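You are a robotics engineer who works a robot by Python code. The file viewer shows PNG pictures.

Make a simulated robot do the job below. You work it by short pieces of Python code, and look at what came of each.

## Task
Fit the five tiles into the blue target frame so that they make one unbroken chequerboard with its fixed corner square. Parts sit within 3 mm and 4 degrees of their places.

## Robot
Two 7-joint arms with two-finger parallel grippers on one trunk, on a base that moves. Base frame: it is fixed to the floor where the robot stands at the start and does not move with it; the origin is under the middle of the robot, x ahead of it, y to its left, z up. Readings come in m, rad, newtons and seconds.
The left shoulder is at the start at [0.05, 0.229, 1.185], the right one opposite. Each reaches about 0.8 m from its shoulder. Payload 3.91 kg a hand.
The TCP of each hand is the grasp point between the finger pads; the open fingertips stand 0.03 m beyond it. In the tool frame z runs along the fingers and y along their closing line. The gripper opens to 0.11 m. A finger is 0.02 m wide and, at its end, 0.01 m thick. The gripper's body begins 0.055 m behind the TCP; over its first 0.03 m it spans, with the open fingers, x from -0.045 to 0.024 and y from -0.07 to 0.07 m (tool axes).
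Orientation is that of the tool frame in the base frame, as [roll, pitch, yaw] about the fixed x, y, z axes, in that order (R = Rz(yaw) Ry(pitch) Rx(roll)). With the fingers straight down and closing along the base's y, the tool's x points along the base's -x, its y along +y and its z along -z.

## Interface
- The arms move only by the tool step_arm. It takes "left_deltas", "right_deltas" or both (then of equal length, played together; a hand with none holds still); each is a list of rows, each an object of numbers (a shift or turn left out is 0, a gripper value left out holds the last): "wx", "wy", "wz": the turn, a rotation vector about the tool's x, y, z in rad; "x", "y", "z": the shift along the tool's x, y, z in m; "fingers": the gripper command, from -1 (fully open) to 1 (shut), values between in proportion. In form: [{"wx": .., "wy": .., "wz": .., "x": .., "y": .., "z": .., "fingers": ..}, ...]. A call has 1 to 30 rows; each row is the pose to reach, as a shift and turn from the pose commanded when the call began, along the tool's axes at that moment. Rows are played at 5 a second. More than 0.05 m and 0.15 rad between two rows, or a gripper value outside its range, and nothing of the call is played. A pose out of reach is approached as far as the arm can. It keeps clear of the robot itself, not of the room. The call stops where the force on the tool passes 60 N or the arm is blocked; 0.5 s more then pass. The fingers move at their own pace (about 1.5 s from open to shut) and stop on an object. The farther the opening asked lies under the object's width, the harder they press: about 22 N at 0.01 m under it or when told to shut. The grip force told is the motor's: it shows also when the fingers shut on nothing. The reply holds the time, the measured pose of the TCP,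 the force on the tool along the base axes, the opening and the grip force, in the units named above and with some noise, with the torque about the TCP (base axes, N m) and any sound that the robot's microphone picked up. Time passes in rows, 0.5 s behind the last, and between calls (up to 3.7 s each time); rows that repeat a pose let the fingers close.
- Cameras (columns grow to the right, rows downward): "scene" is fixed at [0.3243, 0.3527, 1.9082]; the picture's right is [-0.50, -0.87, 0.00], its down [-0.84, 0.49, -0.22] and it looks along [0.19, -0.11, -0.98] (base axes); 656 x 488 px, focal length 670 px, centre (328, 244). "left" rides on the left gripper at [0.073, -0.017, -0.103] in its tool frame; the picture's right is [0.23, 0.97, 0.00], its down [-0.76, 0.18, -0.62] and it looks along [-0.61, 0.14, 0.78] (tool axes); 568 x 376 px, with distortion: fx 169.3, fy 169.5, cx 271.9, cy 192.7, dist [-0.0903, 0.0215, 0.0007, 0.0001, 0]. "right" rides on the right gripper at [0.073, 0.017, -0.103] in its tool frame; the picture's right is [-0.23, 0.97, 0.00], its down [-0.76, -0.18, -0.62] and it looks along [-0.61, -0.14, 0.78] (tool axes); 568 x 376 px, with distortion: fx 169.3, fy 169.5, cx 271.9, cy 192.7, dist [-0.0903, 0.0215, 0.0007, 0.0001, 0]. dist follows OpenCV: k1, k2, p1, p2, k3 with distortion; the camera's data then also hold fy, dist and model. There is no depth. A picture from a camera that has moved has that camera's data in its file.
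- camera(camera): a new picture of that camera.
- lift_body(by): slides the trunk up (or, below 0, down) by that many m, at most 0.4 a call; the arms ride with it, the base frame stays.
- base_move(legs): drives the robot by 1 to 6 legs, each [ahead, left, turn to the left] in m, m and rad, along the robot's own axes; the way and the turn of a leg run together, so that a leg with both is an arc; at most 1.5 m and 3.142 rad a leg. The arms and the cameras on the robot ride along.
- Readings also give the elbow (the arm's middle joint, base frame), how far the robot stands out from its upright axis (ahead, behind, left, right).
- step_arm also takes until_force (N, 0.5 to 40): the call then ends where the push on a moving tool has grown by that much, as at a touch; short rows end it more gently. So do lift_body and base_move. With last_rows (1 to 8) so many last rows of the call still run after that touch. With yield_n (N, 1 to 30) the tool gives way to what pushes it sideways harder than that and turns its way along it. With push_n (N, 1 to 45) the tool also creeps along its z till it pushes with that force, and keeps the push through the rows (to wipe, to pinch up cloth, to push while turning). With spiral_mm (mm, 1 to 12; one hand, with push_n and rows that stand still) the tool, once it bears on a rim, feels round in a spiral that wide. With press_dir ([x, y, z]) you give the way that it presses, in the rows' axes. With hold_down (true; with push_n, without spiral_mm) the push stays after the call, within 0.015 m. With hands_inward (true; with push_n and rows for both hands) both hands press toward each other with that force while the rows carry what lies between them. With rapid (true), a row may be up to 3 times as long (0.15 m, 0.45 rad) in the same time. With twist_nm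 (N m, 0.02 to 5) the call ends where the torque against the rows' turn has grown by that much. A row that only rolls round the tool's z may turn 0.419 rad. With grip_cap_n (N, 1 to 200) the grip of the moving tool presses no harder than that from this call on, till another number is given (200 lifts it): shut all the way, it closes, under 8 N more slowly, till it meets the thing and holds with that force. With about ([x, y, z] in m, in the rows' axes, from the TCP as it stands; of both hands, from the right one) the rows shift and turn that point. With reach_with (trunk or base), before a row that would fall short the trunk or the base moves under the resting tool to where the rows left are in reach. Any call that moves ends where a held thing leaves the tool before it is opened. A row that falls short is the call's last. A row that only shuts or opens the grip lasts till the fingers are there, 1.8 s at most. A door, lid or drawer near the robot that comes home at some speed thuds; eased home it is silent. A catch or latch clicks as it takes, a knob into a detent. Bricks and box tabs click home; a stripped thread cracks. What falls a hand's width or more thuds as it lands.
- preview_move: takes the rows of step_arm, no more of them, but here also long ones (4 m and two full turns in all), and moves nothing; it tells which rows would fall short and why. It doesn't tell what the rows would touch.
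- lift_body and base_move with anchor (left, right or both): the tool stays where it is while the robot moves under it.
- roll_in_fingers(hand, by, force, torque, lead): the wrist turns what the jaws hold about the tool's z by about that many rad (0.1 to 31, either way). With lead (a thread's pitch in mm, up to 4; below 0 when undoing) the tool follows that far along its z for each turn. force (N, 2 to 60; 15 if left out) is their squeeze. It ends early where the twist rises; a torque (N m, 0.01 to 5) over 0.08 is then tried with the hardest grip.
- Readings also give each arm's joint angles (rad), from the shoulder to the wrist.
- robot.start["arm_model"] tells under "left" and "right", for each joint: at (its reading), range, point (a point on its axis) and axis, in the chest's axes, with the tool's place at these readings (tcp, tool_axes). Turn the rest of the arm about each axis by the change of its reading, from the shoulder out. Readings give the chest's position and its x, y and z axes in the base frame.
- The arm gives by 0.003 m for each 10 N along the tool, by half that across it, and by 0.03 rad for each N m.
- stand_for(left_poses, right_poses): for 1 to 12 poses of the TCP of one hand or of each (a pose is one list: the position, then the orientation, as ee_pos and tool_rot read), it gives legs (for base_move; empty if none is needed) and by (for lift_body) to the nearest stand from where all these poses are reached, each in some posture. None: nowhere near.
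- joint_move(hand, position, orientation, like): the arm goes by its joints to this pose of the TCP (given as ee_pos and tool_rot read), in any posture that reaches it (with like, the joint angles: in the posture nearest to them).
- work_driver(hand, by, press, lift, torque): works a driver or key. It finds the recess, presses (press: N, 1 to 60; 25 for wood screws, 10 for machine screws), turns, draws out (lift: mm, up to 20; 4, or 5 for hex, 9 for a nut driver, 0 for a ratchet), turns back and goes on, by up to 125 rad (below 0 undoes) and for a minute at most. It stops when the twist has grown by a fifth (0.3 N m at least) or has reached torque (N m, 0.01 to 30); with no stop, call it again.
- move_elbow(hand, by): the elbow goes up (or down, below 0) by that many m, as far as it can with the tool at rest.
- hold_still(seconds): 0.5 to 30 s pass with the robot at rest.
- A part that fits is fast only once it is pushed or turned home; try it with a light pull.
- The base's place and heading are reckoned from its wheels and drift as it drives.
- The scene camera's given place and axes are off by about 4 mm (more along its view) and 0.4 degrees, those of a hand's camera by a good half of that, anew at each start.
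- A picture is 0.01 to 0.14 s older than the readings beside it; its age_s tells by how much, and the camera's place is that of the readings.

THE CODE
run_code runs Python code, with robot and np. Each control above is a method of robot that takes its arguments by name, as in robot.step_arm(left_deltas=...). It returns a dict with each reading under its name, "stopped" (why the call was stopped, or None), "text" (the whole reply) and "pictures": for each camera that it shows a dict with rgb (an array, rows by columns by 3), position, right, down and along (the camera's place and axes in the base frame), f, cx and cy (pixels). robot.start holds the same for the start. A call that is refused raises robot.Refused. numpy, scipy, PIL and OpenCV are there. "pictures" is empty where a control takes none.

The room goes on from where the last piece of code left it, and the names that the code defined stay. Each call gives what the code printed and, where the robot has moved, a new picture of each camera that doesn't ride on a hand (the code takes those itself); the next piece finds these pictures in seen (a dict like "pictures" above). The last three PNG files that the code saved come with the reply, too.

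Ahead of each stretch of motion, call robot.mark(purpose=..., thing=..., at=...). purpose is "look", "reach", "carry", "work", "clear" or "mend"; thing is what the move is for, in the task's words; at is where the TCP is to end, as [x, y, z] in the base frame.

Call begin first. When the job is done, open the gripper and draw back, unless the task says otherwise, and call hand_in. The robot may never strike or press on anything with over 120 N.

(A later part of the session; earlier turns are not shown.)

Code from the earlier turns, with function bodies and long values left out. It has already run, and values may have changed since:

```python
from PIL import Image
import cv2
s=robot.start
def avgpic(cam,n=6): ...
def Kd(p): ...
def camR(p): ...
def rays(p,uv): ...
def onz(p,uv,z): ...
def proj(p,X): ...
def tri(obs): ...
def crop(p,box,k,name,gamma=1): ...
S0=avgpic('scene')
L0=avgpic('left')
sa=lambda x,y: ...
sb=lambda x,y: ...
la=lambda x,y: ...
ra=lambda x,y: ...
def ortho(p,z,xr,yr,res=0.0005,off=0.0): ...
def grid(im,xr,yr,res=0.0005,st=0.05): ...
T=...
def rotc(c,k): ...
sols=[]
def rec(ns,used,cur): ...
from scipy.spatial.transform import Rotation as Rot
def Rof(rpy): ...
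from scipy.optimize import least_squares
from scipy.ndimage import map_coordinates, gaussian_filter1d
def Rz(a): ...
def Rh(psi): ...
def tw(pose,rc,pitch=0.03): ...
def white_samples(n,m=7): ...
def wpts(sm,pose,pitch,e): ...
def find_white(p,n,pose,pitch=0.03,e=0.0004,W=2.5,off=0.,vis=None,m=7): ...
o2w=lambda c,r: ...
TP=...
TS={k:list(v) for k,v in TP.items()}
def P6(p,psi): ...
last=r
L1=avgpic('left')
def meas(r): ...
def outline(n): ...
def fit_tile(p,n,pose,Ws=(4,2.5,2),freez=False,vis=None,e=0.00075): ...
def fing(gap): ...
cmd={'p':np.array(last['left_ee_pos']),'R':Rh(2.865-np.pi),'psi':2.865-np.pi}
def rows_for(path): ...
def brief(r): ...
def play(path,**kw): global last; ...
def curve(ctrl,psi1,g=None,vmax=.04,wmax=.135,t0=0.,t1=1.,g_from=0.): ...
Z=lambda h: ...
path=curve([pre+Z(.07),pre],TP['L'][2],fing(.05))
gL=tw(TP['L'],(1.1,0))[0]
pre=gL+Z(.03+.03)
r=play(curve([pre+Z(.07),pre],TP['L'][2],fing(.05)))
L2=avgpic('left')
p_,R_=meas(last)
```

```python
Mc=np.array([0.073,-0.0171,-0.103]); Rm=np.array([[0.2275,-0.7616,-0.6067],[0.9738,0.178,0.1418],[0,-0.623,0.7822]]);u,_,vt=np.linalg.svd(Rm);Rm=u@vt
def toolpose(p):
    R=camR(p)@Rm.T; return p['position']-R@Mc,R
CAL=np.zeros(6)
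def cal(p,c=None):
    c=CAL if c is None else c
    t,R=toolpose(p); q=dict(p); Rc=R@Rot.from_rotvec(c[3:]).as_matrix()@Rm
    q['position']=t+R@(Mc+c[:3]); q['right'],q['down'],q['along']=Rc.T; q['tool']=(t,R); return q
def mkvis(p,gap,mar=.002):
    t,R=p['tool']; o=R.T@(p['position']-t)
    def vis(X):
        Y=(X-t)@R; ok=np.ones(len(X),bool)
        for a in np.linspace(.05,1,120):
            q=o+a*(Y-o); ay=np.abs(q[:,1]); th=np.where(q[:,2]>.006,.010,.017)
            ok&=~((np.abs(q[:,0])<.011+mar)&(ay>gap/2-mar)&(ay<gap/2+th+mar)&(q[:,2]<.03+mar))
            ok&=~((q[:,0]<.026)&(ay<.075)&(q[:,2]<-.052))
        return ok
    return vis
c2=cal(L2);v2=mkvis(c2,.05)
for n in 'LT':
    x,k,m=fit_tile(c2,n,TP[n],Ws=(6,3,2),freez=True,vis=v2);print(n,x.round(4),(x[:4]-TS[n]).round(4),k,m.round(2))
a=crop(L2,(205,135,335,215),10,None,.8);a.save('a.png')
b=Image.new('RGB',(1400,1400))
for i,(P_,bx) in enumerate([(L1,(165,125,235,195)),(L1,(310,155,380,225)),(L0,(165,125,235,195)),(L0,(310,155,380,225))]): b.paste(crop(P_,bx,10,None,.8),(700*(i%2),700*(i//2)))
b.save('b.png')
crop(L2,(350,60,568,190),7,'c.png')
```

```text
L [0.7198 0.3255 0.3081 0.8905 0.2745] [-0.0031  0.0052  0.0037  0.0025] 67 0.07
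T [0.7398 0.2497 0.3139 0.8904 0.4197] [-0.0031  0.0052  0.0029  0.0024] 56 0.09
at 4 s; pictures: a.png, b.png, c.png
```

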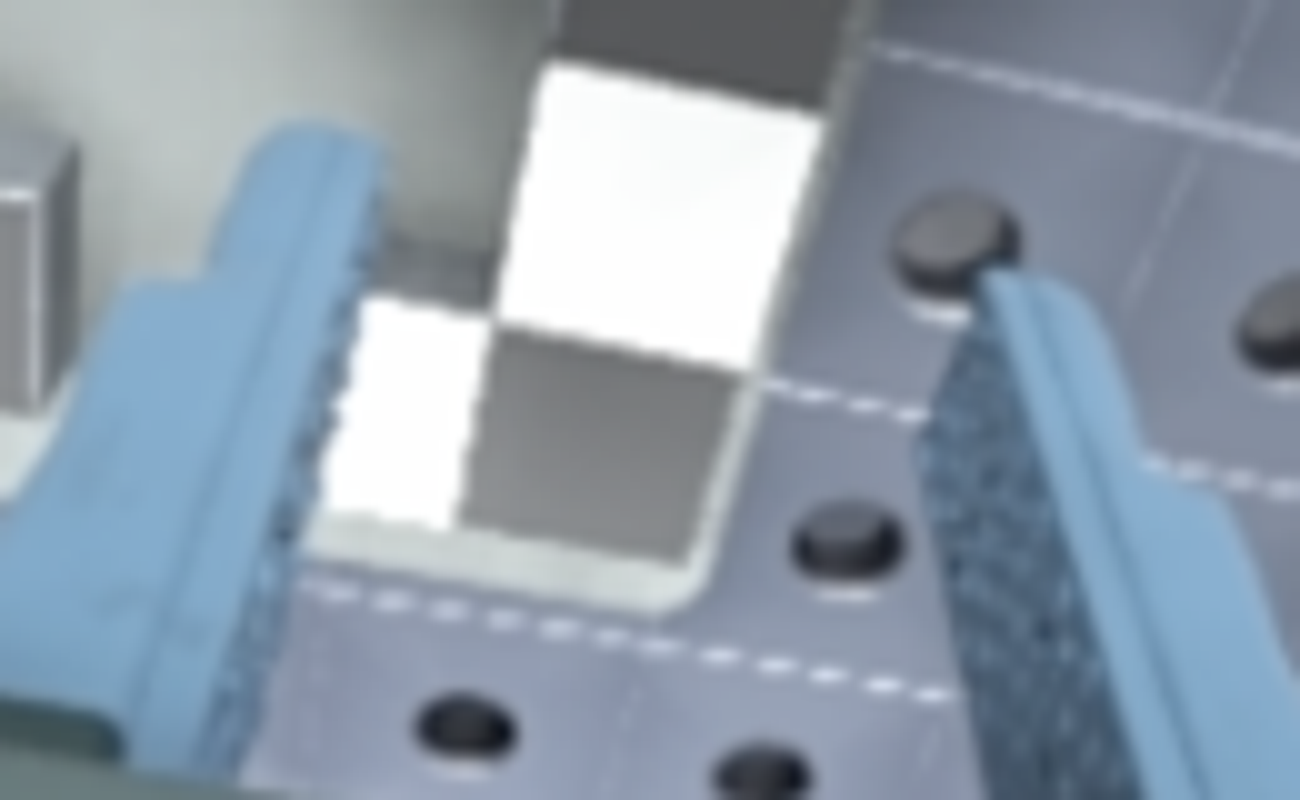

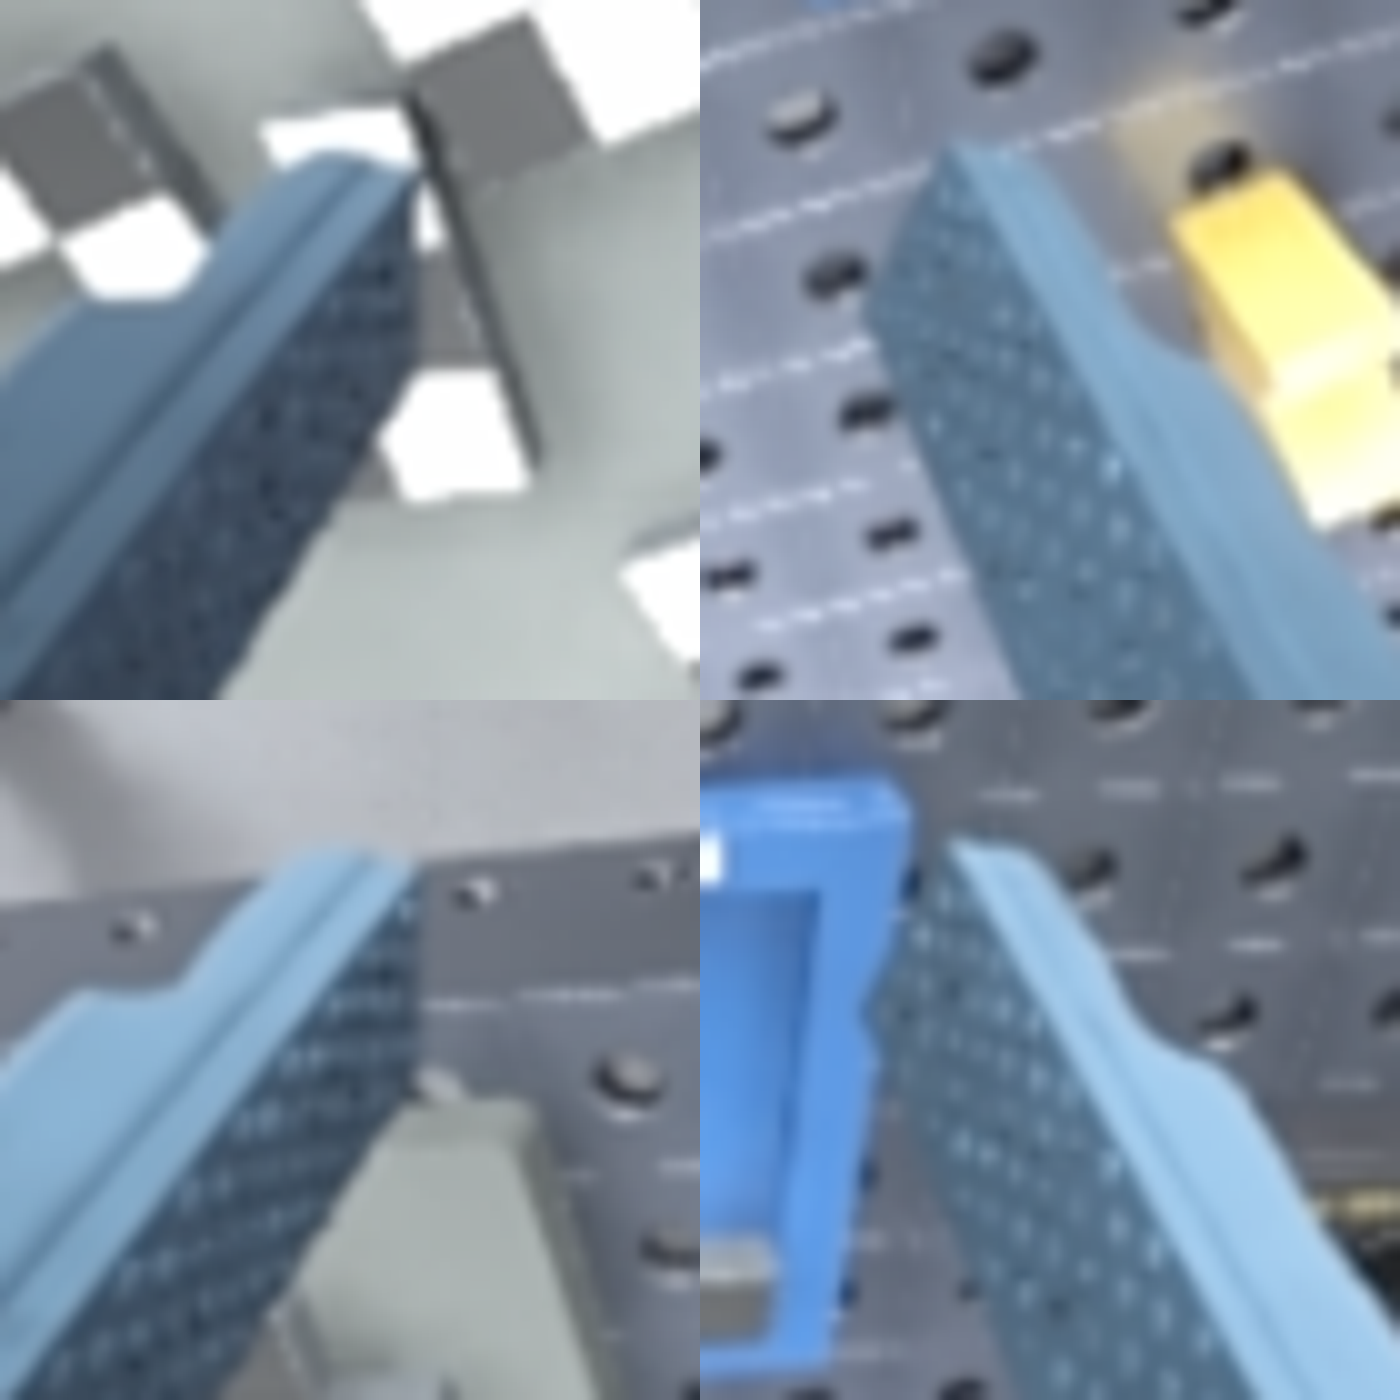

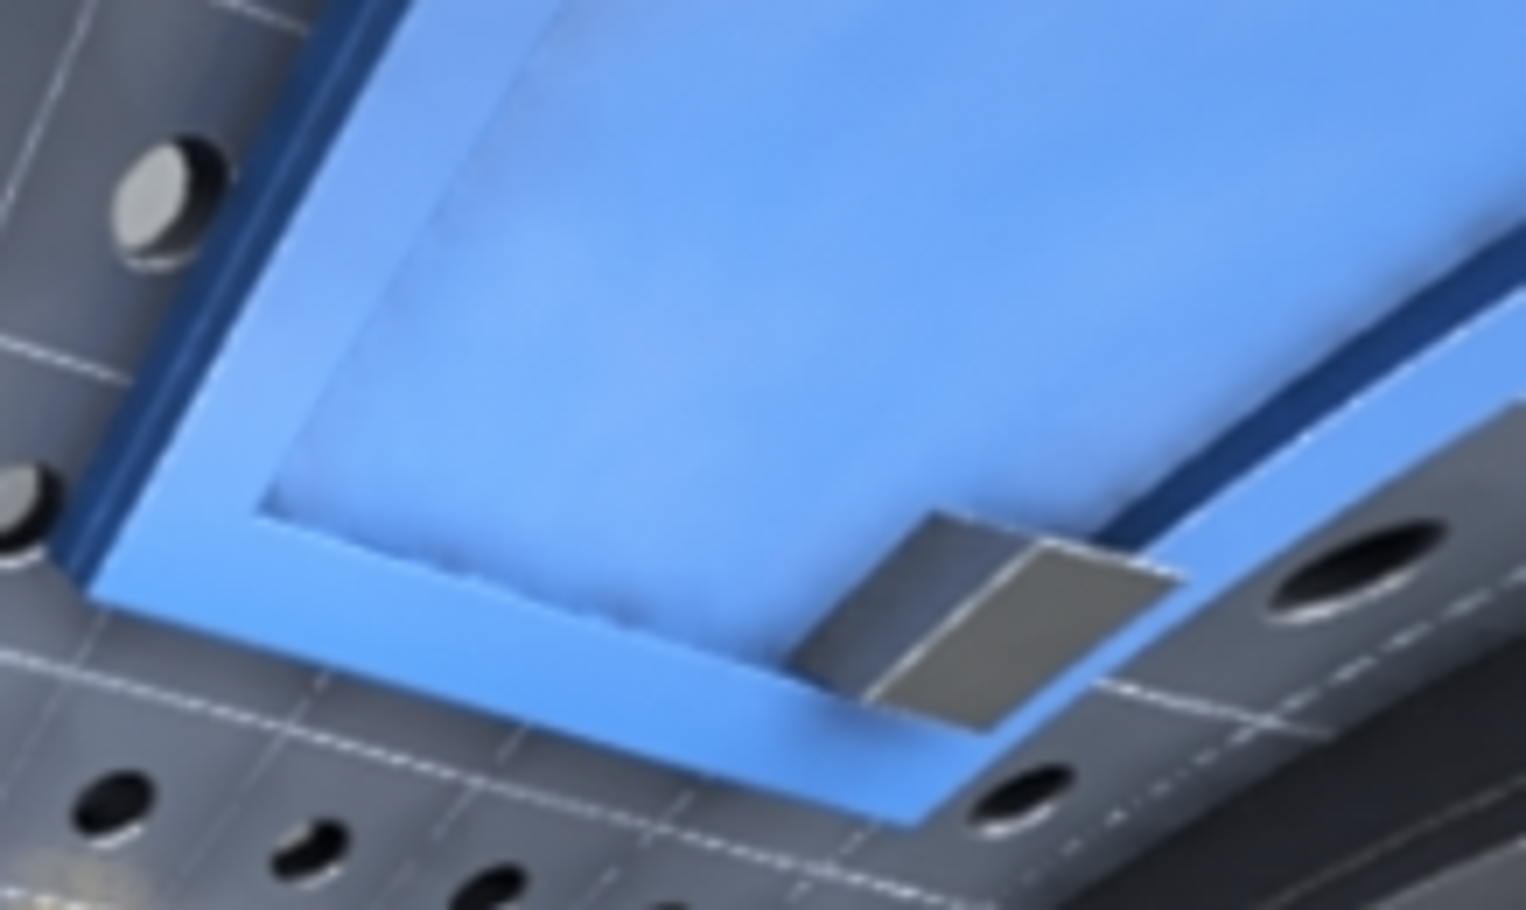

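```python
TC=dict(L2);TC['position']=Mc.copy();TC['right'],TC['down'],TC['along']=Rm.T
A=lambda x,y:(205+x/10-.5,135+y/10-.5);B1=lambda x,y:(165+x/10-.5,125+y/10-.5);B2=lambda x,y:(310+(x-700)/10-.5,155+y/10-.5)
fo_=[(-1,.05,1,A(392,137)),(1,.05,1,A(978,266)),(1,.05,-1,A(917,445)),(-1,.11,1,B1(422,163)),(-1,.11,-1,B1(414,385)),(1,.11,1,B2(945,138)),(1,.11,-1,B2(862,305))]
def f(x): return np.concatenate([proj(TC,[x[0]+sx*x[4],x[1]+sy*(g/2+x[3]),x[2]])[0]-uv for sy,g,sx,uv in fo_])
r_=least_squares(f,[0,0,.03,0,.01]);print(r_.x.round(4),r_.fun.round(2))
# heights
def zof(p,xy,uv):
    r_=least_squares(lambda z:proj(p,[xy[0],xy[1],z[0]])[0]-uv,[.88]);return r_.x[0].round(4),r_.fun.round(1)
C=lambda x,y:np.array((350+x/7-.5,60+y/7-.5));D=lambda x,y:np.array((x/3-.5,y/3-.5))
X=onz(c2,D(361,98),.8905)[0];print('V',X,zof(c2,X,D(403,108)))
X=onz(c2,D(527,258),.8905)[0];print('T',X,zof(c2,X,D(548,253)))
c1=cal(L1)
for n,a,b in [('out far right',C(88,597),D(963,464)),('in far right',C(258,513),D(987,431)),('out far left',C(908,828),D(1229,383)),('sq far left',C(985,734),D(1206,367)),('sq far right',C(862,703),D(1165,379)),('sq near right',C(1043,540),D(1169,331)),('sq near left',C(1190,579),D(1212,318))]:
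    X,e=tri([(c2,a),(c1,b)]);print(n,X.round(4),e)
    if n=='sq near right':print('floor',zof(c2,X,C(935,510)))
    if n=='out far right':print('table',zof(c2,X,C(48,555)))
print(c2['tool'],cmd)
```

```text
[ 0.0025 -0.0013  0.0266  0.0004  0.0097] [-0.19  0.2   0.32 -0.04 -0.59  0.4  -0.18  0.12  0.53 -1.03  0.37 -0.06
 -0.27  0.45]
V [0.65848707 0.16830995 0.8905    ] (np.float64(0.8756), array([-0. ,  0.1]))
T [0.6734563  0.21258632 0.8905    ] (np.float64(0.8766), array([0., 0.]))
out far right [0.6306 0.4041 0.87  ] [array([-0.1, -0.7]), array([0.3, 0.3])]
table (np.float64(0.8537), array([-0.,  0.]))
in far right [0.6056 0.4187 0.8683] [array([-0.1, -0.4]), array([0.2, 0.2])]
out far left [0.5725 0.5862 0.8713] [array([ 0. , -0.4]), array([0.1, 0.2])]
sq far left [0.5589 0.5579 0.8805] [array([ 0. , -0.7]), array([0.2, 0.3])]
sq far right [0.5673 0.533  0.8791] [array([-0. , -0.9]), array([0.3, 0.4])]
sq near right [0.5377 0.5278 0.8757] [array([ 0. , -1.6]), array([0.6, 0.7])]
floor (np.float64(0.8602), array([ 0.4, -1.4]))
sq near left [0.5297 0.5529 0.8775] [array([ 0.1, -1.7]), array([0.6, 0.8])]
(array([0.68485457, 0.31530888, 0.95017945]), array([[-9.53437280e-01, -3.01567652e-01, -3.78202113e-03],
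       [-3.01561870e-01,  9.53444450e-01, -2.02945452e-03],
       [ 4.21796490e-03, -7.94444237e-04, -9.99990789e-01]])) {'p': array([0.68644573, 0.31633018, 0.949     ]), 'R': array([[-0.9528068 , -0.30357735,  0.        ],
       [-0.30357735,  0.9528068 ,  0.        ],
       [ 0.        ,  0.        , -1.        ]]), 'psi': 0.308444958836285}
at 4 s; pictures: none, as the robot has not moved
```

```python
CAL=np.array([-.0025,.0013,.0034,0,0,0.])
# frame params: centre x,y, theta, z rim, inner half, outer half, rim above floor, rim above table, square top above rim, square half, square centre offset
FR=np.array([.510,.463,np.radians(17.9),.879,.0755,.094,.008,.014,.007,.0145,.060])
def fsegs(F):
    cx,cy,th,zr,a,b,hf,ht,hs,q,o=F;S={}
    for i,(nx,ny) in enumerate([(1,0),(0,1),(-1,0),(0,-1)]):
        n=np.array([nx,ny,0.]);t=np.array([-ny,nx,0.])
        for nm,h,z,c in [('ot',b,0,0),('it',a,0,0),('ib',a,-hf,0),('ob',b,-ht,0),('st',q,hs,o),('sb',q,-hf,o)]:
            S[nm+str(i)]=np.array([n*h-t*h,n*h+t*h])+[c,c,z]
    R=Rz(th);return {k:v@R.T+[cx,cy,zr] for k,v in S.items()}
def occl(p,X,boxes):
    ok=np.ones(len(X),bool)
    for c,th,h,z1 in boxes:
        for dz in np.linspace(.0005,.06,60):
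            q=X+(p['position']-X)*(dz/(p['position'][2]-X[:,2]))[:,None];l=(q-c)@Rz(th)
            ok&=~((np.abs(l[:,0])<h)&(np.abs(l[:,1])<h)&(q[:,2]<z1)&(q[:,2]>z1-.016))
    return ok
def find_edges(p,seg,ts,W,off=0.,ok=None,thr=5):
    X=seg[0]+ts[:,None]*(seg[1]-seg[0]);uv=proj(p,X);t=proj(p,X+.01*(seg[1]-seg[0]))-uv;t/=np.linalg.norm(t,axis=1,keepdims=True);nn=np.c_[-t[:,1],t[:,0]]
    ss=np.arange(-W-2,W+2.01,.1);g=p['rgb'];out=[];okk=np.ones(len(X),bool) if ok is None else ok(X)
    okk&=((X-p['position'])@p['along']/np.linalg.norm(X-p['position'],axis=1))>.42
    for i in range(len(X)):
        if not okk[i]:continue
        q=uv[i]+ss[:,None]*nn[i]-off
        if q.min()<2 or q[:,0].max()>g.shape[1]-3 or q[:,1].max()>g.shape[0]-3: continue
        pr_=np.mean([np.stack([map_coordinates(g[...,k],[q[:,1]+a*t[i,1],q[:,0]+a*t[i,0]],order=1) for k in range(3)],1) for a in(-1,0,1)],0)
        d=np.linalg.norm(gaussian_filter1d(pr_,6,order=1,axis=0),axis=1)*10;j=20+np.argmax(d[20:-20])
        if d[j]<thr or j in(20,len(ss)-21):continue
        out.append([ts[i],*(uv[i]+ss[j]*nn[i]),*nn[i]])
    return np.array(out).reshape(-1,5)
def frame_obs(p,F,W,off=0.,vis=None,boxes=()):
    S=fsegs(F);O={};R=Rz(F[2]);sq=(R@[F[10],F[10],0]+[F[0],F[1],0],F[2],F[9]+.003,F[3]+F[8])
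    for k,seg in S.items():
        i=int(k[2]);n=R@[[1,0,0],[0,1,0],[-1,0,0],[0,-1,0]][i];facing=((p['position']-seg[0])@n>0)!=(k[0]=='i')
        sep=np.abs(np.cross((lambda d:d/np.linalg.norm(d))(np.diff(proj(p,seg[0]+np.array([[.49],[.51]])*(seg[1]-seg[0])),axis=0)[0]),proj(p,S[k[0]+'t'+k[2]].mean(0))[0]-proj(p,S[k[0]+'b'+k[2]].mean(0))[0]))
        if k[1]=='b' and (not facing or sep<2.5):continue
        if k[1]=='t' and facing and sep<2.5:continue
        if k[:2]=='sb' and i<2:continue
        if k[:2]=='st' and facing:continue
        bx=list(boxes)+([sq] if k[0]!='s' else [])
        ok=lambda X:occl(p,X,bx)&(True if vis is None else vis(X))
        o=find_edges(p,seg,np.linspace(.2,.8,6) if k[0]=='s' else np.linspace(.05,.95,24),min(W,sep/2) if facing else W,off,ok)
        if len(o):O[k]=(o,.4 if (facing and k[1]=='t') else 1.)
    return O
def frame_res(p,F,O):
    S=fsegs(F);r=[np.zeros(0)]
    for k,(o,w) in O.items():
        seg=S[k];r.append(w*((proj(p,seg[0]+o[:,:1]*(seg[1]-seg[0]))-o[:,1:3])*o[:,3:5]).sum(1))
    return np.concatenate(r)
def moved(p,d):
    q=dict(p);q['position']=p['position']+d[:3];q['right'],q['down'],q['along']=(Rot.from_rotvec(d[3:6]).as_matrix()@camR(p)).T;return q
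views=[(S0,.5,None,'LTVJP',.008,.01),(cal(L0),0,mkvis(cal(L0),.11),'P',.005,.008),(cal(L1),0,mkvis(cal(L1),.11),'LTVJP',.003,.006),(cal(L2),0,mkvis(cal(L2),.05),'LTV',.0001,.005)]
names=list(T)
x=np.r_[FR,.887,.00075,np.concatenate([np.array(TS[n][:3])+[-.001,.007,.003] for n in names]),np.zeros(7*4)]
x[0:2]=[.5134-.001,.4578+.007];x[28:31]=[-.001,.007,-.002]
x[35:38]=[0,.004,0]
def unpack(x): return x[:11],{n:[*x[13+3*i:16+3*i],x[11]] for i,n in enumerate(names)},x[12],x[28:].reshape(-1,7)
import warnings;warnings.filterwarnings('ignore')
for W in (4,3,2,1.5):
    F,tp,e,dv=unpack(x);OB=[]
    for (p,off,vis,ns,sp,sr),d in zip(views,dv):
        q=moved(p,d);OB.append((frame_obs(q,F,W,off,vis),{n:find_white(q,n,tp[n],.03,e,W,off,vis) for n in ns}))
    def f(x):
        F,tp,e,dv=unpack(x);r=[]
        for (p,off,vis,ns,sp,sr),d,(O,WO) in zip(views,dv,OB):
            q=moved(p,d);r.append(frame_res(q,F,O))
            for n,(sm,ob,nn) in WO.items():
                if len(sm):r.append(((proj(q,wpts(sm,tp[n],.03,e))-ob)*nn).sum(1)+d[6])
            r+= [.3*d[:3]/sp,.3*d[3:6]/sr]
        r.append(.3*(F[4:]-FR[4:])/.003)
        return np.concatenate(r)
    r_=least_squares(f,x,loss='soft_l1',f_scale=.2,x_scale='jac',max_nfev=25);x=r_.x;print(W,len(r_.fun),np.median(np.abs(r_.fun)))
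np.set_printoptions(suppress=True,linewidth=160)
F,tp,e,dv=unpack(x);print(F.round(4),e);print({n:np.round(v,4) for n,v in tp.items()});print(dv.round(4))
for (p,off,vis,ns,sp,sr),d,(O,WO) in zip(views,dv,OB): print({k:round(float(np.median(frame_res(moved(p,d),F,{k:(v[0],1)}))),2) for k,v in O.items()})
```

```text
4 1150 0.1344802728740458
3 1164 0.1308640601684781
2 1133 0.11696874410276545
1.5 1129 0.11080816434562725
[0.5133 0.4648 0.3087 0.8845 0.0763 0.0926 0.0047 0.0144 0.0015 0.0136 0.0608] 0.0007888158454355186
{'L': array([0.7222, 0.3289, 0.3078, 0.8873]), 'T': array([0.7419, 0.2533, 0.3127, 0.8873]), 'V': array([0.6475, 0.157 , 0.0651, 0.8873]), 'J': array([0.6055, 0.1037, 0.3049, 0.8873]), 'P': array([0.5555, 0.2447, 0.3058, 0.8873])}
[[-0.0072  0.0033 -0.01    0.0041 -0.0086  0.0017  0.2133]
 [ 0.0026 -0.0003 -0.0013  0.009  -0.0104  0.0018 -0.3354]
 [ 0.0063 -0.0005  0.0042  0.0097  0.0115 -0.0031  0.3918]
 [-0.      0.     -0.      0.008  -0.0022  0.0008  0.3598]]
{'ot0': 0.06, 'st0': 0.08, 'ot1': -0.1, 'st1': -0.12, 'it2': 0.07, 'ot3': -0.27}
{'st0': -1.31, 'ot1': 0.04, 'st1': 0.1, 'ot2': 1.15, 'it2': 0.17, 'ob2': -0.25, 'ot3': 0.02}
{'ot0': 0.14, 'st0': -0.87, 'ot1': 0.29, 'st1': -0.33, 'ot2': 0.1, 'it2': -0.69, 'it3': -0.0}
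{'ot0': -0.11, 'st0': 0.12, 'ot1': 0.32, 'it1': -0.09, 'st1': 0.15, 'st2': -0.0, 'ob3': 0.08, 'sb3': 0.0}
at 4 s; pictures: none, as the robot has not moved
```

```python
def fpt(F,nm):
    cx,cy,th,zr,a,b,hf,ht,hs,q,o=F
    h,z,c={'ot':(b,0,0),'it':(a,0,0),'ib':(a,-hf,0),'ob':(b,-ht,0),'st':(q,hs,o),'sb':(q,-hf,o)}[nm[:2]]
    return Rz(th)@np.array([c+h*(1 if nm[2]=='F' else -1),c+h*(1 if nm[3]=='L' else -1),z])+[cx,cy,zr]
MP=[{'itNR':sb(830,460),'itNL':sb(487,831),'itFR':sb(482,136),'otNR':sb(917,460),'otFL':sb(52,497),'otFR':sb(487,57),'stFL':sb(138,488),'stFR':sb(203,423),'stNR':sb(268,483),'stNL':sb(203,550)},
{'itNR':la(718,265),'itNL':la(1216,233),'itFR':la(765,603),'otNR':la(645,212),'otNL':la(1287,170),'otFL':la(1225,608),'stFL':la(1176,592),'stFR':la(1098,596),'stNR':la(1098,545),'stNL':la(1181,540),'sbNR':la(1095,513),'obNL':la(1270,140)},
{'otFR':D(963,464),'itFR':D(987,431),'otFL':D(1229,383),'otNR':D(895,166),'itNR':D(938,191),'itNL':D(1227,78),'stFL':D(1206,367),'stFR':D(1165,379),'stNR':D(1169,331),'stNL':D(1212,318)},
{'otFR':C(88,597),'itFR':C(258,513),'otFL':C(908,828),'stFL':C(985,734),'stFR':C(862,703),'stNR':C(1043,540),'stNL':C(1190,579),'sbNR':C(935,510),'obFR':C(48,555)}]
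x=np.r_[FR,.887,.00075,np.concatenate([np.array(TS[n][:3])+[-.001,.007,.003] for n in names]),np.zeros(7*4)]
x[0:2]=[.5134-.001,.4578+.007];x[28:31]=[-.001,.007,-.002]
views[1]=(cal(L0),0,mkvis(cal(L0),.11),'P',.005,.008)
for W,ed in ((3,0),(2,0),(1.2,1),(1.2,1)):
    F,tp,e,dv=unpack(x);OB=[]
    for (p,off,vis,ns,sp,sr),d in zip(views,dv):
        q=moved(p,d);OB.append((frame_obs(q,F,W,off,vis) if ed else {},{n:find_white(q,n,tp[n],.03,e,W,off,vis) for n in ns}))
    def f(x):
        F,tp,e,dv=unpack(x);r=[]
        for (p,off,vis,ns,sp,sr),d,(O,WO),mp in zip(views,dv,OB,MP):
            q=moved(p,d);r.append(frame_res(q,F,O))
            r.append((proj(q,[fpt(F,k) for k in mp])-np.array(list(mp.values()))).ravel())
            for n,(sm,ob,nn) in WO.items():
                if len(sm):r.append(((proj(q,wpts(sm,tp[n],.03,e))-ob)*nn).sum(1)+d[6])
            r+= [.3*d[:3]/sp,.3*d[3:6]/sr]
        return np.concatenate(r)
    r_=least_squares(f,x,loss='soft_l1',f_scale=.4,x_scale='jac',max_nfev=40);x=r_.x;print(W,len(r_.fun),np.median(np.abs(r_.fun)),x[:11].round(4))
F,tp,e,dv=unpack(x);print(F.round(4),e);print({n:np.round(v,4) for n,v in tp.items()});print(dv.round(4))
for (p,off,vis,ns,sp,sr),d,(O,WO) in zip(views,dv,OB): print({k:round(float(np.median(frame_res(moved(p,d),F,{k:(v[0],1)}))),2) for k,v in O.items()})
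def overlay(p,box,k,segs,off=0.,gamma=1,name=None):
    im=np.array(crop(p,box,k,None,gamma))
    for sg,col in segs:
        n=max(3,int(np.linalg.norm(sg[1]-sg[0])/.004))
        for u in proj(p,sg[0]+np.linspace(0,1,n)[:,None]*(sg[1]-sg[0])):
            if np.abs(u).max()<2000: cv2.circle(im,(int((u[0]+.5-off-box[0])*k),int((u[1]+.5-off-box[1])*k)),1,col,-1)
    if name:Image.fromarray(im).save(name)
    return im
fs=lambda F:[(v,(255,0,0) if k[1]=='t' else (0,255,0)) for k,v in fsegs(F).items()]
overlay(moved(S0,dv[0]),(110,225,310,420),6,fs(F),.5,name='a.png');overlay(moved(views[2][0],dv[2]),(285,0,440,165),7,fs(F),name='b.png');overlay(moved(views[3][0],dv[3]),(350,0,568,190),6,fs(F),name='c.png');
```

```text
3 809 0.10114217696247363 [0.5139 0.465  0.3073 0.8721 0.0751 0.0942 0.0073 0.0175 0.0082 0.0141 0.0595]
2 809 0.09921550211744906 [0.5139 0.465  0.3073 0.8721 0.075  0.0942 0.0073 0.0175 0.0082 0.0141 0.0595]
1.2 1267 0.11227923633071668 [0.5136 0.4646 0.3095 0.8711 0.0761 0.0948 0.0078 0.0176 0.0079 0.0142 0.0602]
1.2 1279 0.10527427398852393 [0.5137 0.4645 0.3097 0.8711 0.0761 0.0947 0.0078 0.0177 0.008  0.0142 0.0601]
[0.5137 0.4645 0.3097 0.8711 0.0761 0.0947 0.0078 0.0177 0.008  0.0142 0.0601] 0.000791918508126609
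{'L': array([0.7216, 0.3274, 0.3078, 0.887 ]), 'T': array([0.7416, 0.2516, 0.3153, 0.887 ]), 'V': array([0.6473, 0.1546, 0.0677, 0.887 ]), 'J': array([0.6055, 0.1009, 0.3105, 0.887 ]), 'P': array([0.5549, 0.2424, 0.3111, 0.887 ])}
[[ 0.0041  0.0027 -0.0028  0.0028  0.0042  0.0035  0.232 ]
 [-0.0022  0.0009 -0.0001 -0.0009  0.0015 -0.0031  0.5534]
 [ 0.0011  0.0006  0.0003 -0.0024 -0.0019  0.0017  0.3947]
 [-0.     -0.      0.     -0.0009  0.0007  0.0001  0.377 ]]
{'ot0': -0.1, 'st0': -0.2, 'ot1': 0.1, 'st1': -0.66, 'it2': -0.2, 'ot3': 0.14}
{'ot1': -0.2, 'st1': 0.11, 'ot2': 0.92, 'it2': -0.57, 'ob2': 0.21, 'sb2': 0.01, 'ot3': -0.11}
{'ot0': -0.0, 'st0': -0.04, 'ot1': -0.2, 'it1': 0.32, 'ib1': 0.12, 'st1': -0.01, 'it2': 0.09, 'sb2': -0.15, 'it3': -0.08, 'sb3': 0.01}
{'ot0': -0.04, 'st0': 0.21, 'ot1': -0.0, 'it1': 0.81, 'ib1': -0.08, 'st1': -0.09, 'st2': 0.49, 'ot3': 0.04, 'it3': -0.04, 'ob3': -0.15, 'sb3': -0.02}
at 4 s; pictures: a.png, b.png, c.png
```

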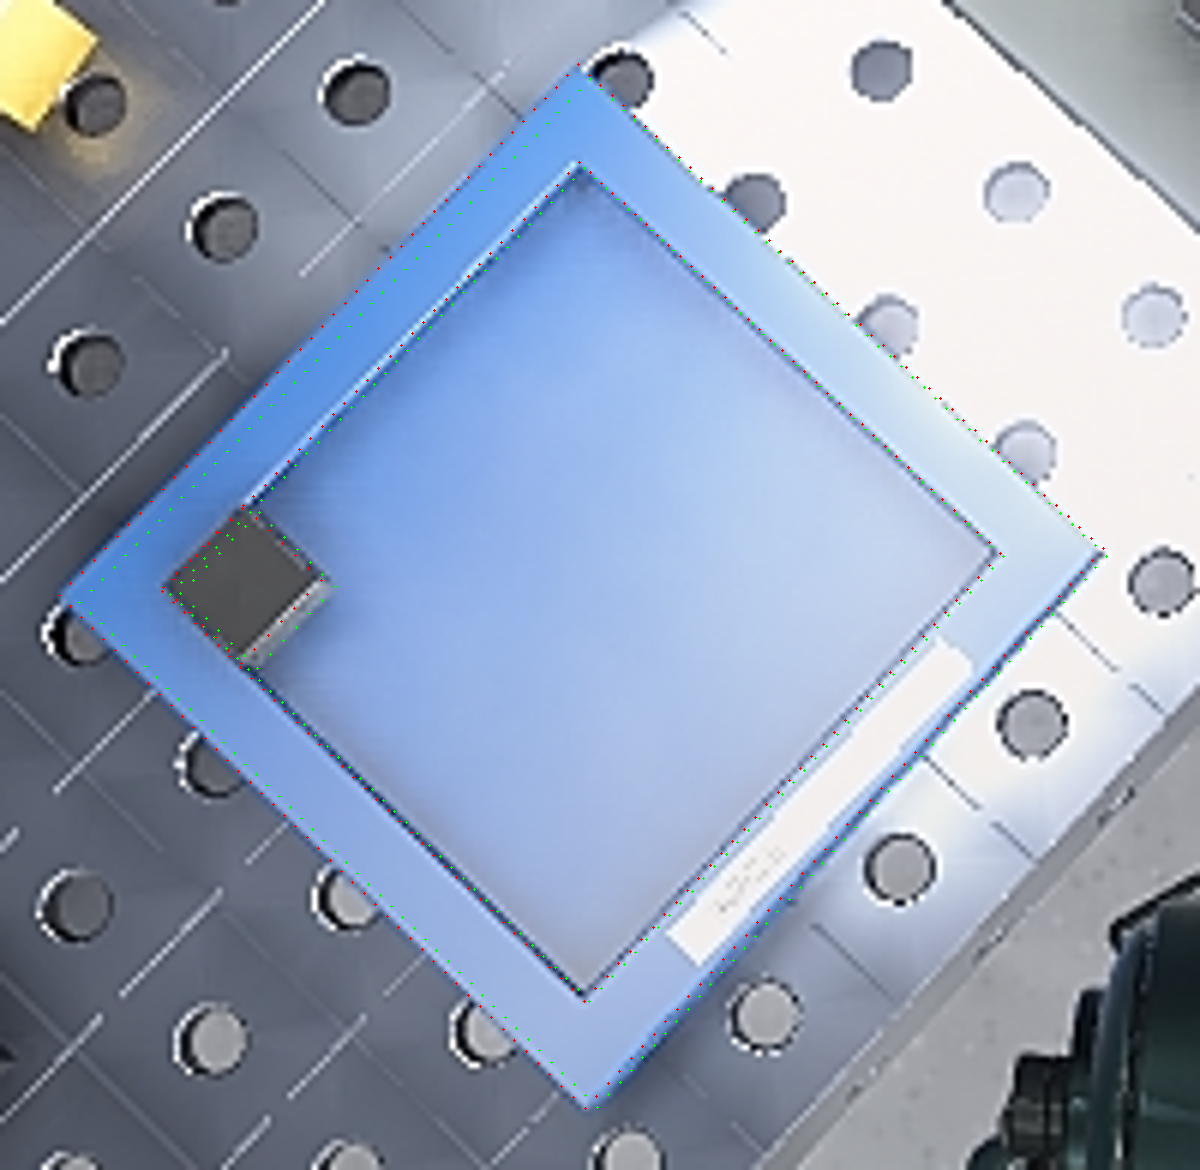

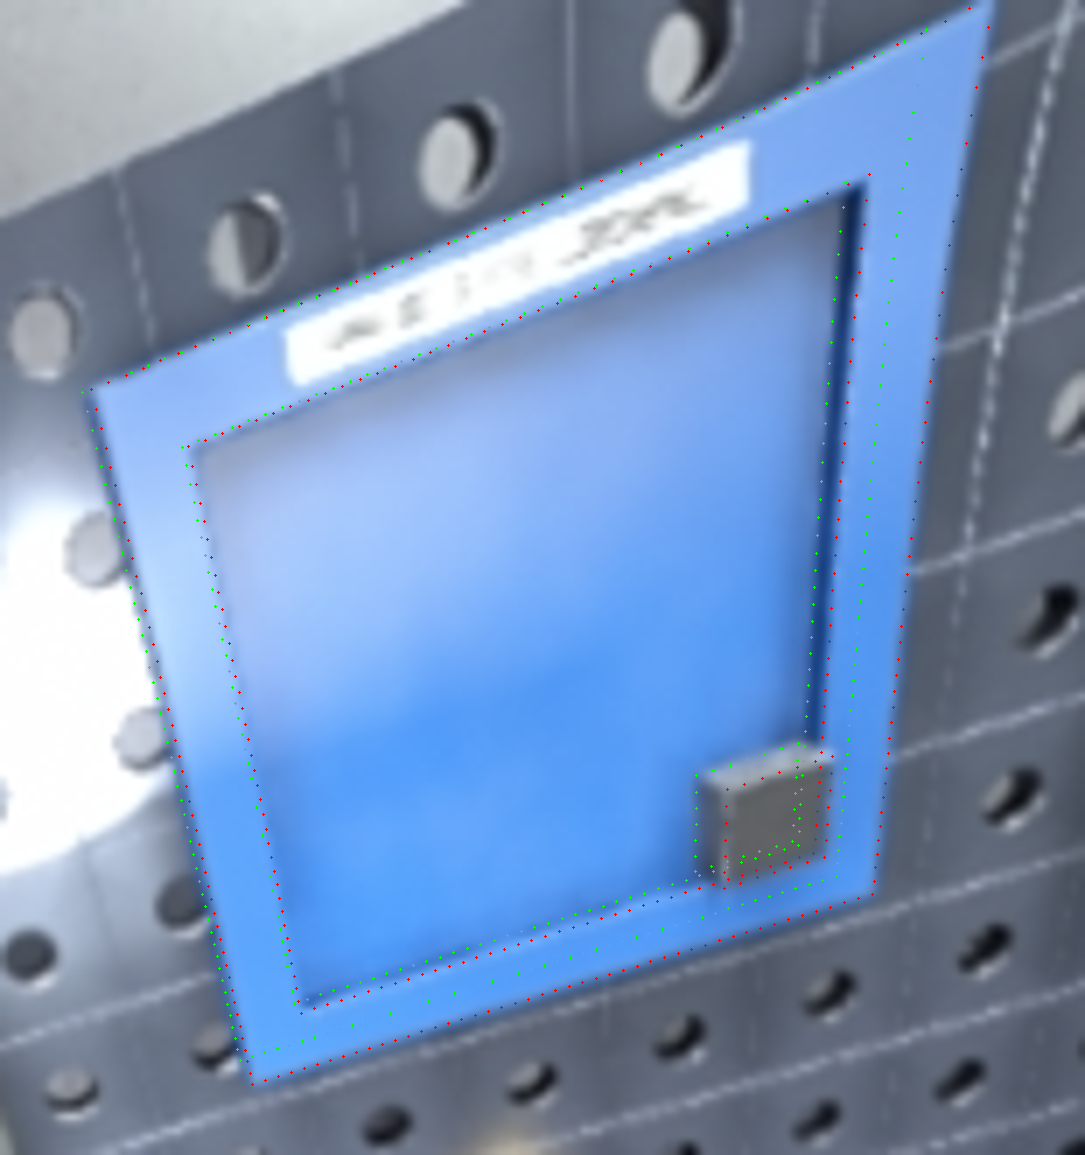

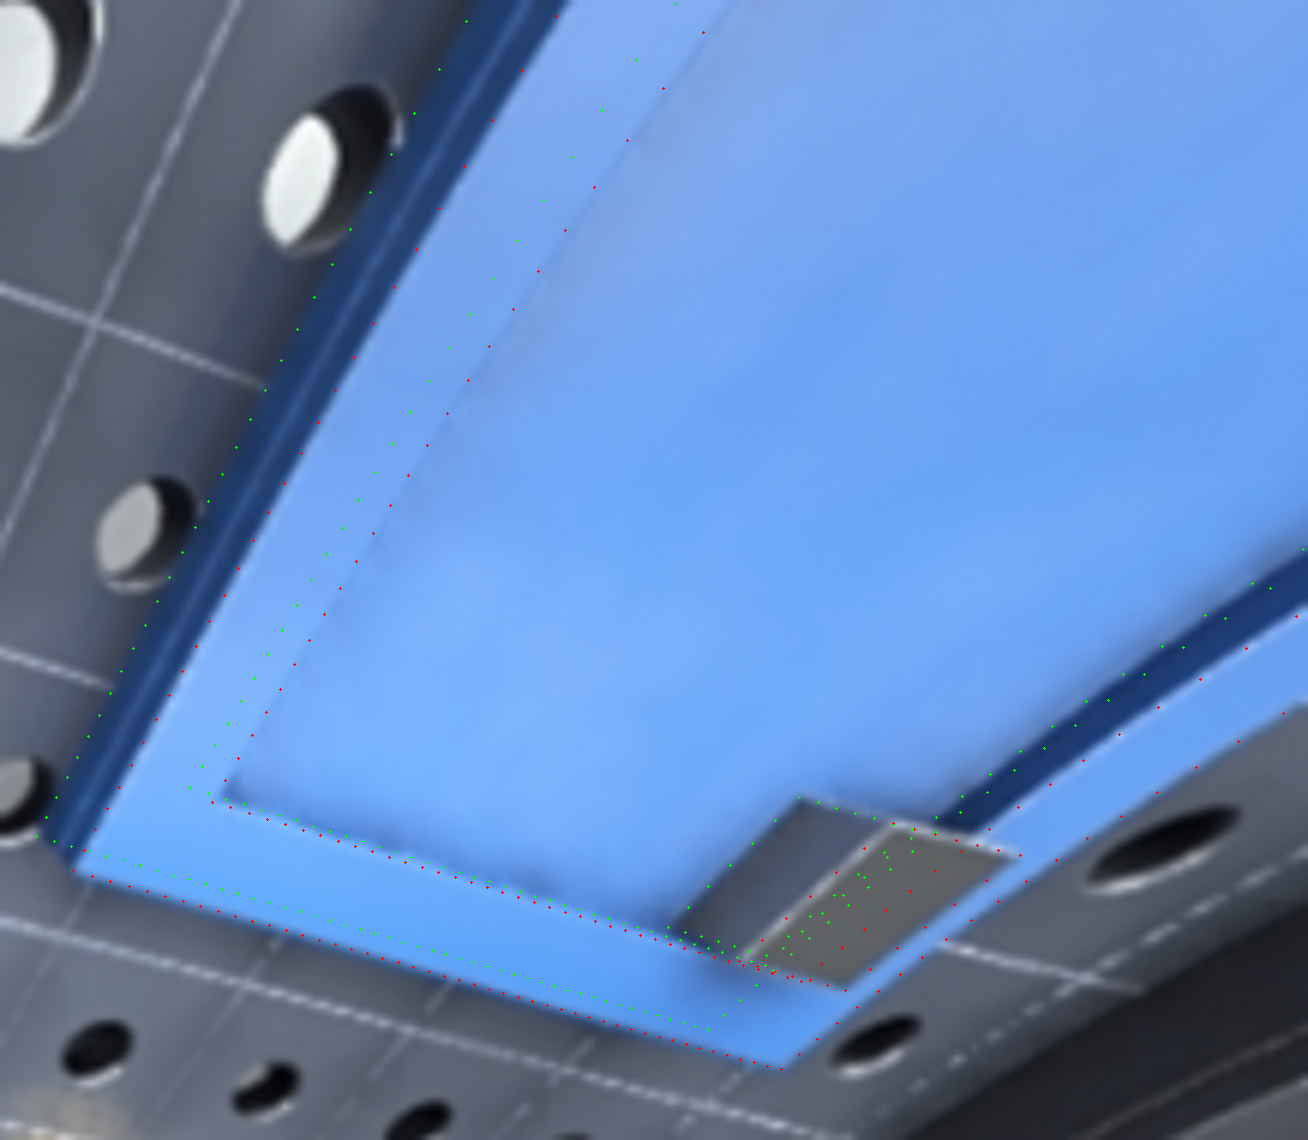

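```python
FR=F.copy();FR[4]=.0757;TP={n:list(v) for n,v in tp.items()};E=0.0008
def sync(c):
    t,R=c['tool'];psi=np.arctan2(-R[0,1],R[1,1]);psi+=2*np.pi*round((cmd['psi']-psi)/(2*np.pi));cmd.update(p=t.copy(),R=R.copy(),psi=psi)
def look(n=4):
    c=cal(avgpic('left',n));c['gap']=last['left_finger_gap'];t,R=c['tool']
    print('tool',t.round(4),'vs cmd mm',((t-cmd['p'])*1e3).round(2),Rot.from_matrix(R@cmd['R'].T).as_rotvec().round(4));return c
sync(cal(L2))
g=tw(TP['L'],(1.1,0))[0]+Z(.03-.0065);ps=TP['L'][2]
r=play([(g+Z(.02),ps,fing(.044)),(g+Z(.006),ps,None),(g,ps,None),(g,ps,1.)])
c3=look();crop(c3,(180,20,380,220),6,'a.png')
x,k,m=fit_tile(c3,'L',TP['L'],freez=True,vis=mkvis(c3,c3['gap']));print(x.round(4),k,m)
```

```text
t 5.7 p [0.691  0.3178 0.9104] err mm [ 0.8  0.4 -0.1] rot err [ 0.0049 -0.0068  0.0058] F [-0.3, -0.2, 0.3] gap 0.0282 22.3 stop None q [-0.963, 2.206, 0.356, 1.588, 1.991, -0.904, 0.88] []
tool [0.6906 0.3185 0.9099] vs cmd mm [ 0.43  1.1  -0.58] [ 0.0043 -0.0065  0.0065]
[0.7222 0.3289 0.3118 0.8869 0.3014] 43 0.10144949541618697
at 6 s; pictures: scene, a.png
```

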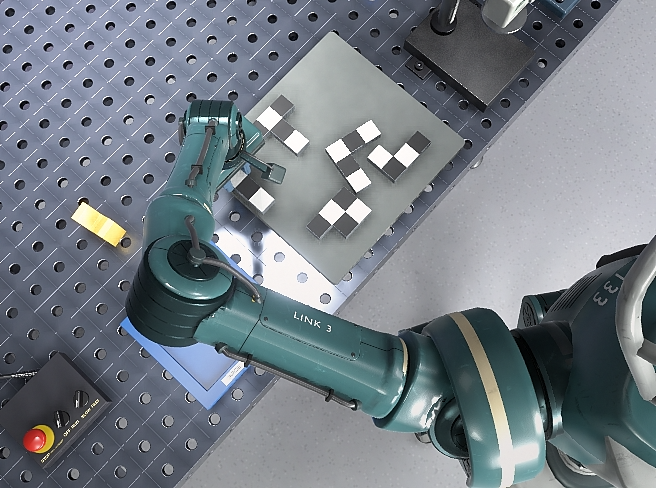

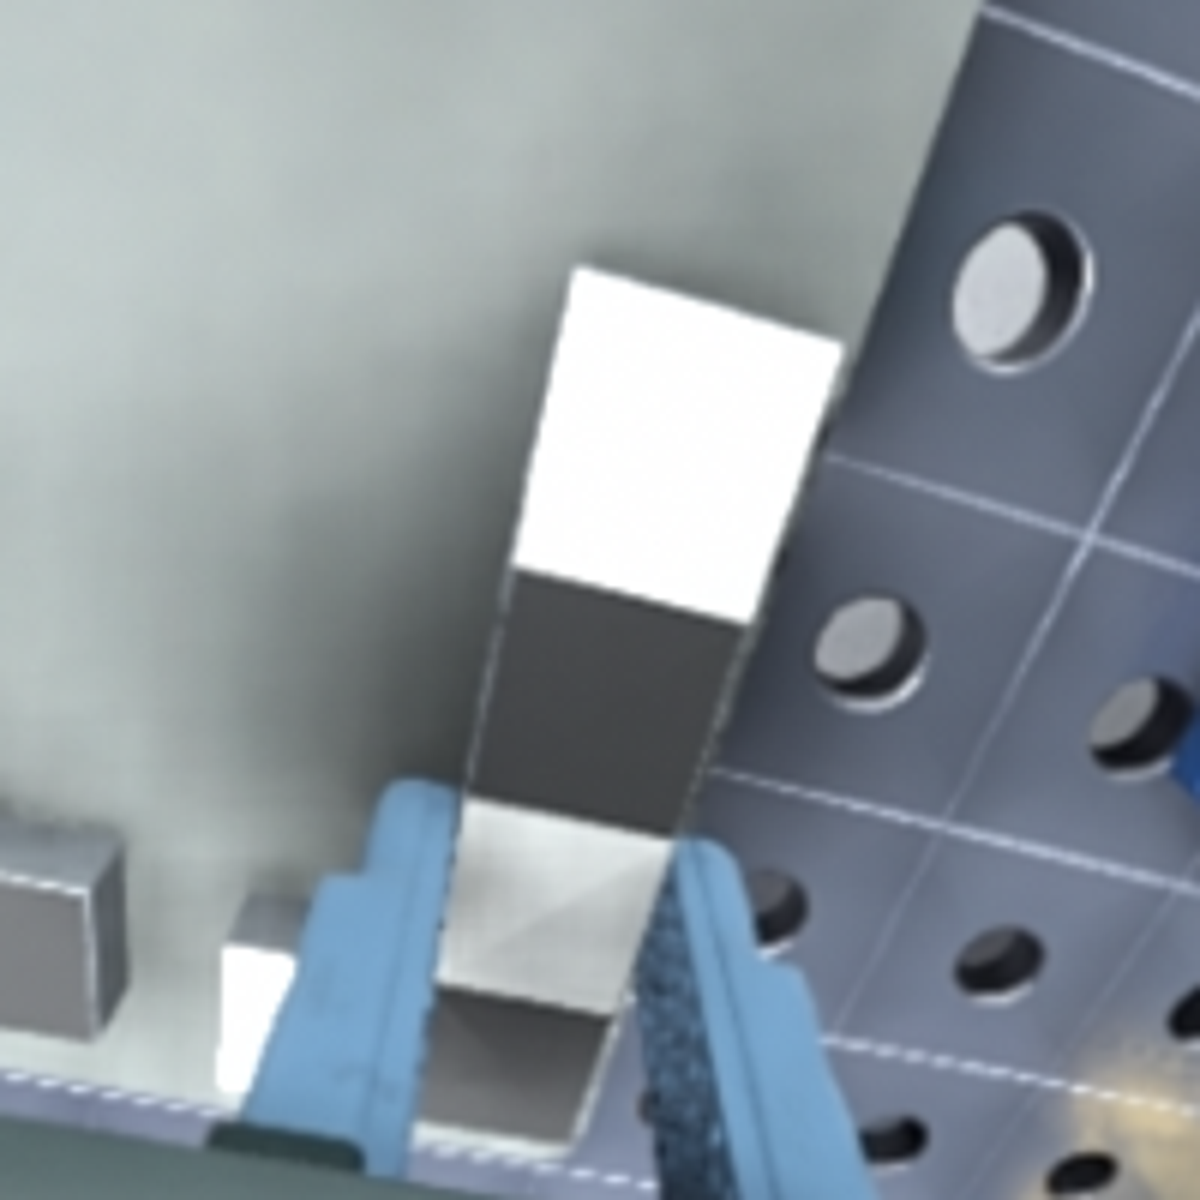

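```python
SOL=sols[0]
# my record of the commanded pose: undo the tilt taken over from the reading
cmd['R']=Rh(0.308444958836285)@cal(L2)['tool'][1].T@cmd['R']
def target(n,F,bias=(0,0)):
    k,r,c,_=SOL[n];q=Rz(F[2])@np.array([(2-r)*.03+bias[0],(2-c)*.03+bias[1],0])+[F[0],F[1],F[3]+F[8]]
    return np.array([q[0],q[1],F[2]+k*np.pi/2,q[2]])
def psi_of(R,near):
    a=np.arctan2(-R[0,1],R[1,1]);return a+2*np.pi*round((near-a)/(2*np.pi))
def tool_for(c,pose,tg,turn):
    t,R=c['tool'];d=tg[2]-pose[2];d+=2*np.pi*round((turn-d)/(2*np.pi))
    tip=t+R@[0,0,.024]
    return Rz(d)@(tip-np.array(pose)[[0,1,3]])+tg[[0,1,3]]+Z(.024),psi_of(R,cmd['psi'])+d
pt_,ps=tool_for(c3,x[:4],target('L',FR,(.0002,-.0002)),-np.pi/2);print(pt_,ps)
hov=pt_+Z(.021)
path=curve([cmd['p']+Z(.06),hov+Z(.05),hov],ps,t0=.15,t1=.97,wmax=.145)
for q in path:print(q[0].round(3),round(q[1],2))
print(robot.preview_move(left_deltas=rows_for(path))['text'])
robot.mark(purpose='carry',thing='long L tile',at=[float(v) for v in pt_])
r=play(path)
c4=look();overlay(c4,(60,0,480,260),4,fs(FR),name='a.png');
```

```text
[0.5791623  0.45694883 0.90208917] -1.2586117929083267
[0.69  0.317 0.913] 0.31
[0.689 0.318 0.919] 0.31
[0.686 0.323 0.929] 0.28
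[0.679 0.332 0.94 ] 0.16
[0.668 0.346 0.948] 0.02
[0.655 0.361 0.954] -0.13
[0.643 0.377 0.957] -0.27
[0.63  0.393 0.958] -0.42
[0.618 0.409 0.957] -0.56
[0.605 0.424 0.954] -0.71
[0.593 0.439 0.949] -0.85
[0.585 0.45  0.941] -1.0
[0.58  0.455 0.932] -1.14
[0.579 0.457 0.925] -1.24
[0.579 0.457 0.923] -1.26
every row is in reach
t 9.1 p [0.5805 0.4575 0.9218] err mm [ 1.3  0.6 -1.3] rot err [0.0011 0.0031 0.    ] F [0.1, 0.4, -0.2] gap 0.0282 21.7 stop None q [0.159, 1.876, -0.679, 1.827, 1.773, -1.018, -0.915] []
tool [0.5782 0.4573 0.9227] vs cmd mm [-0.92  0.4  -0.41] [-0.0023  0.0045  0.0001]
at 9 s; pictures: scene, a.png
```

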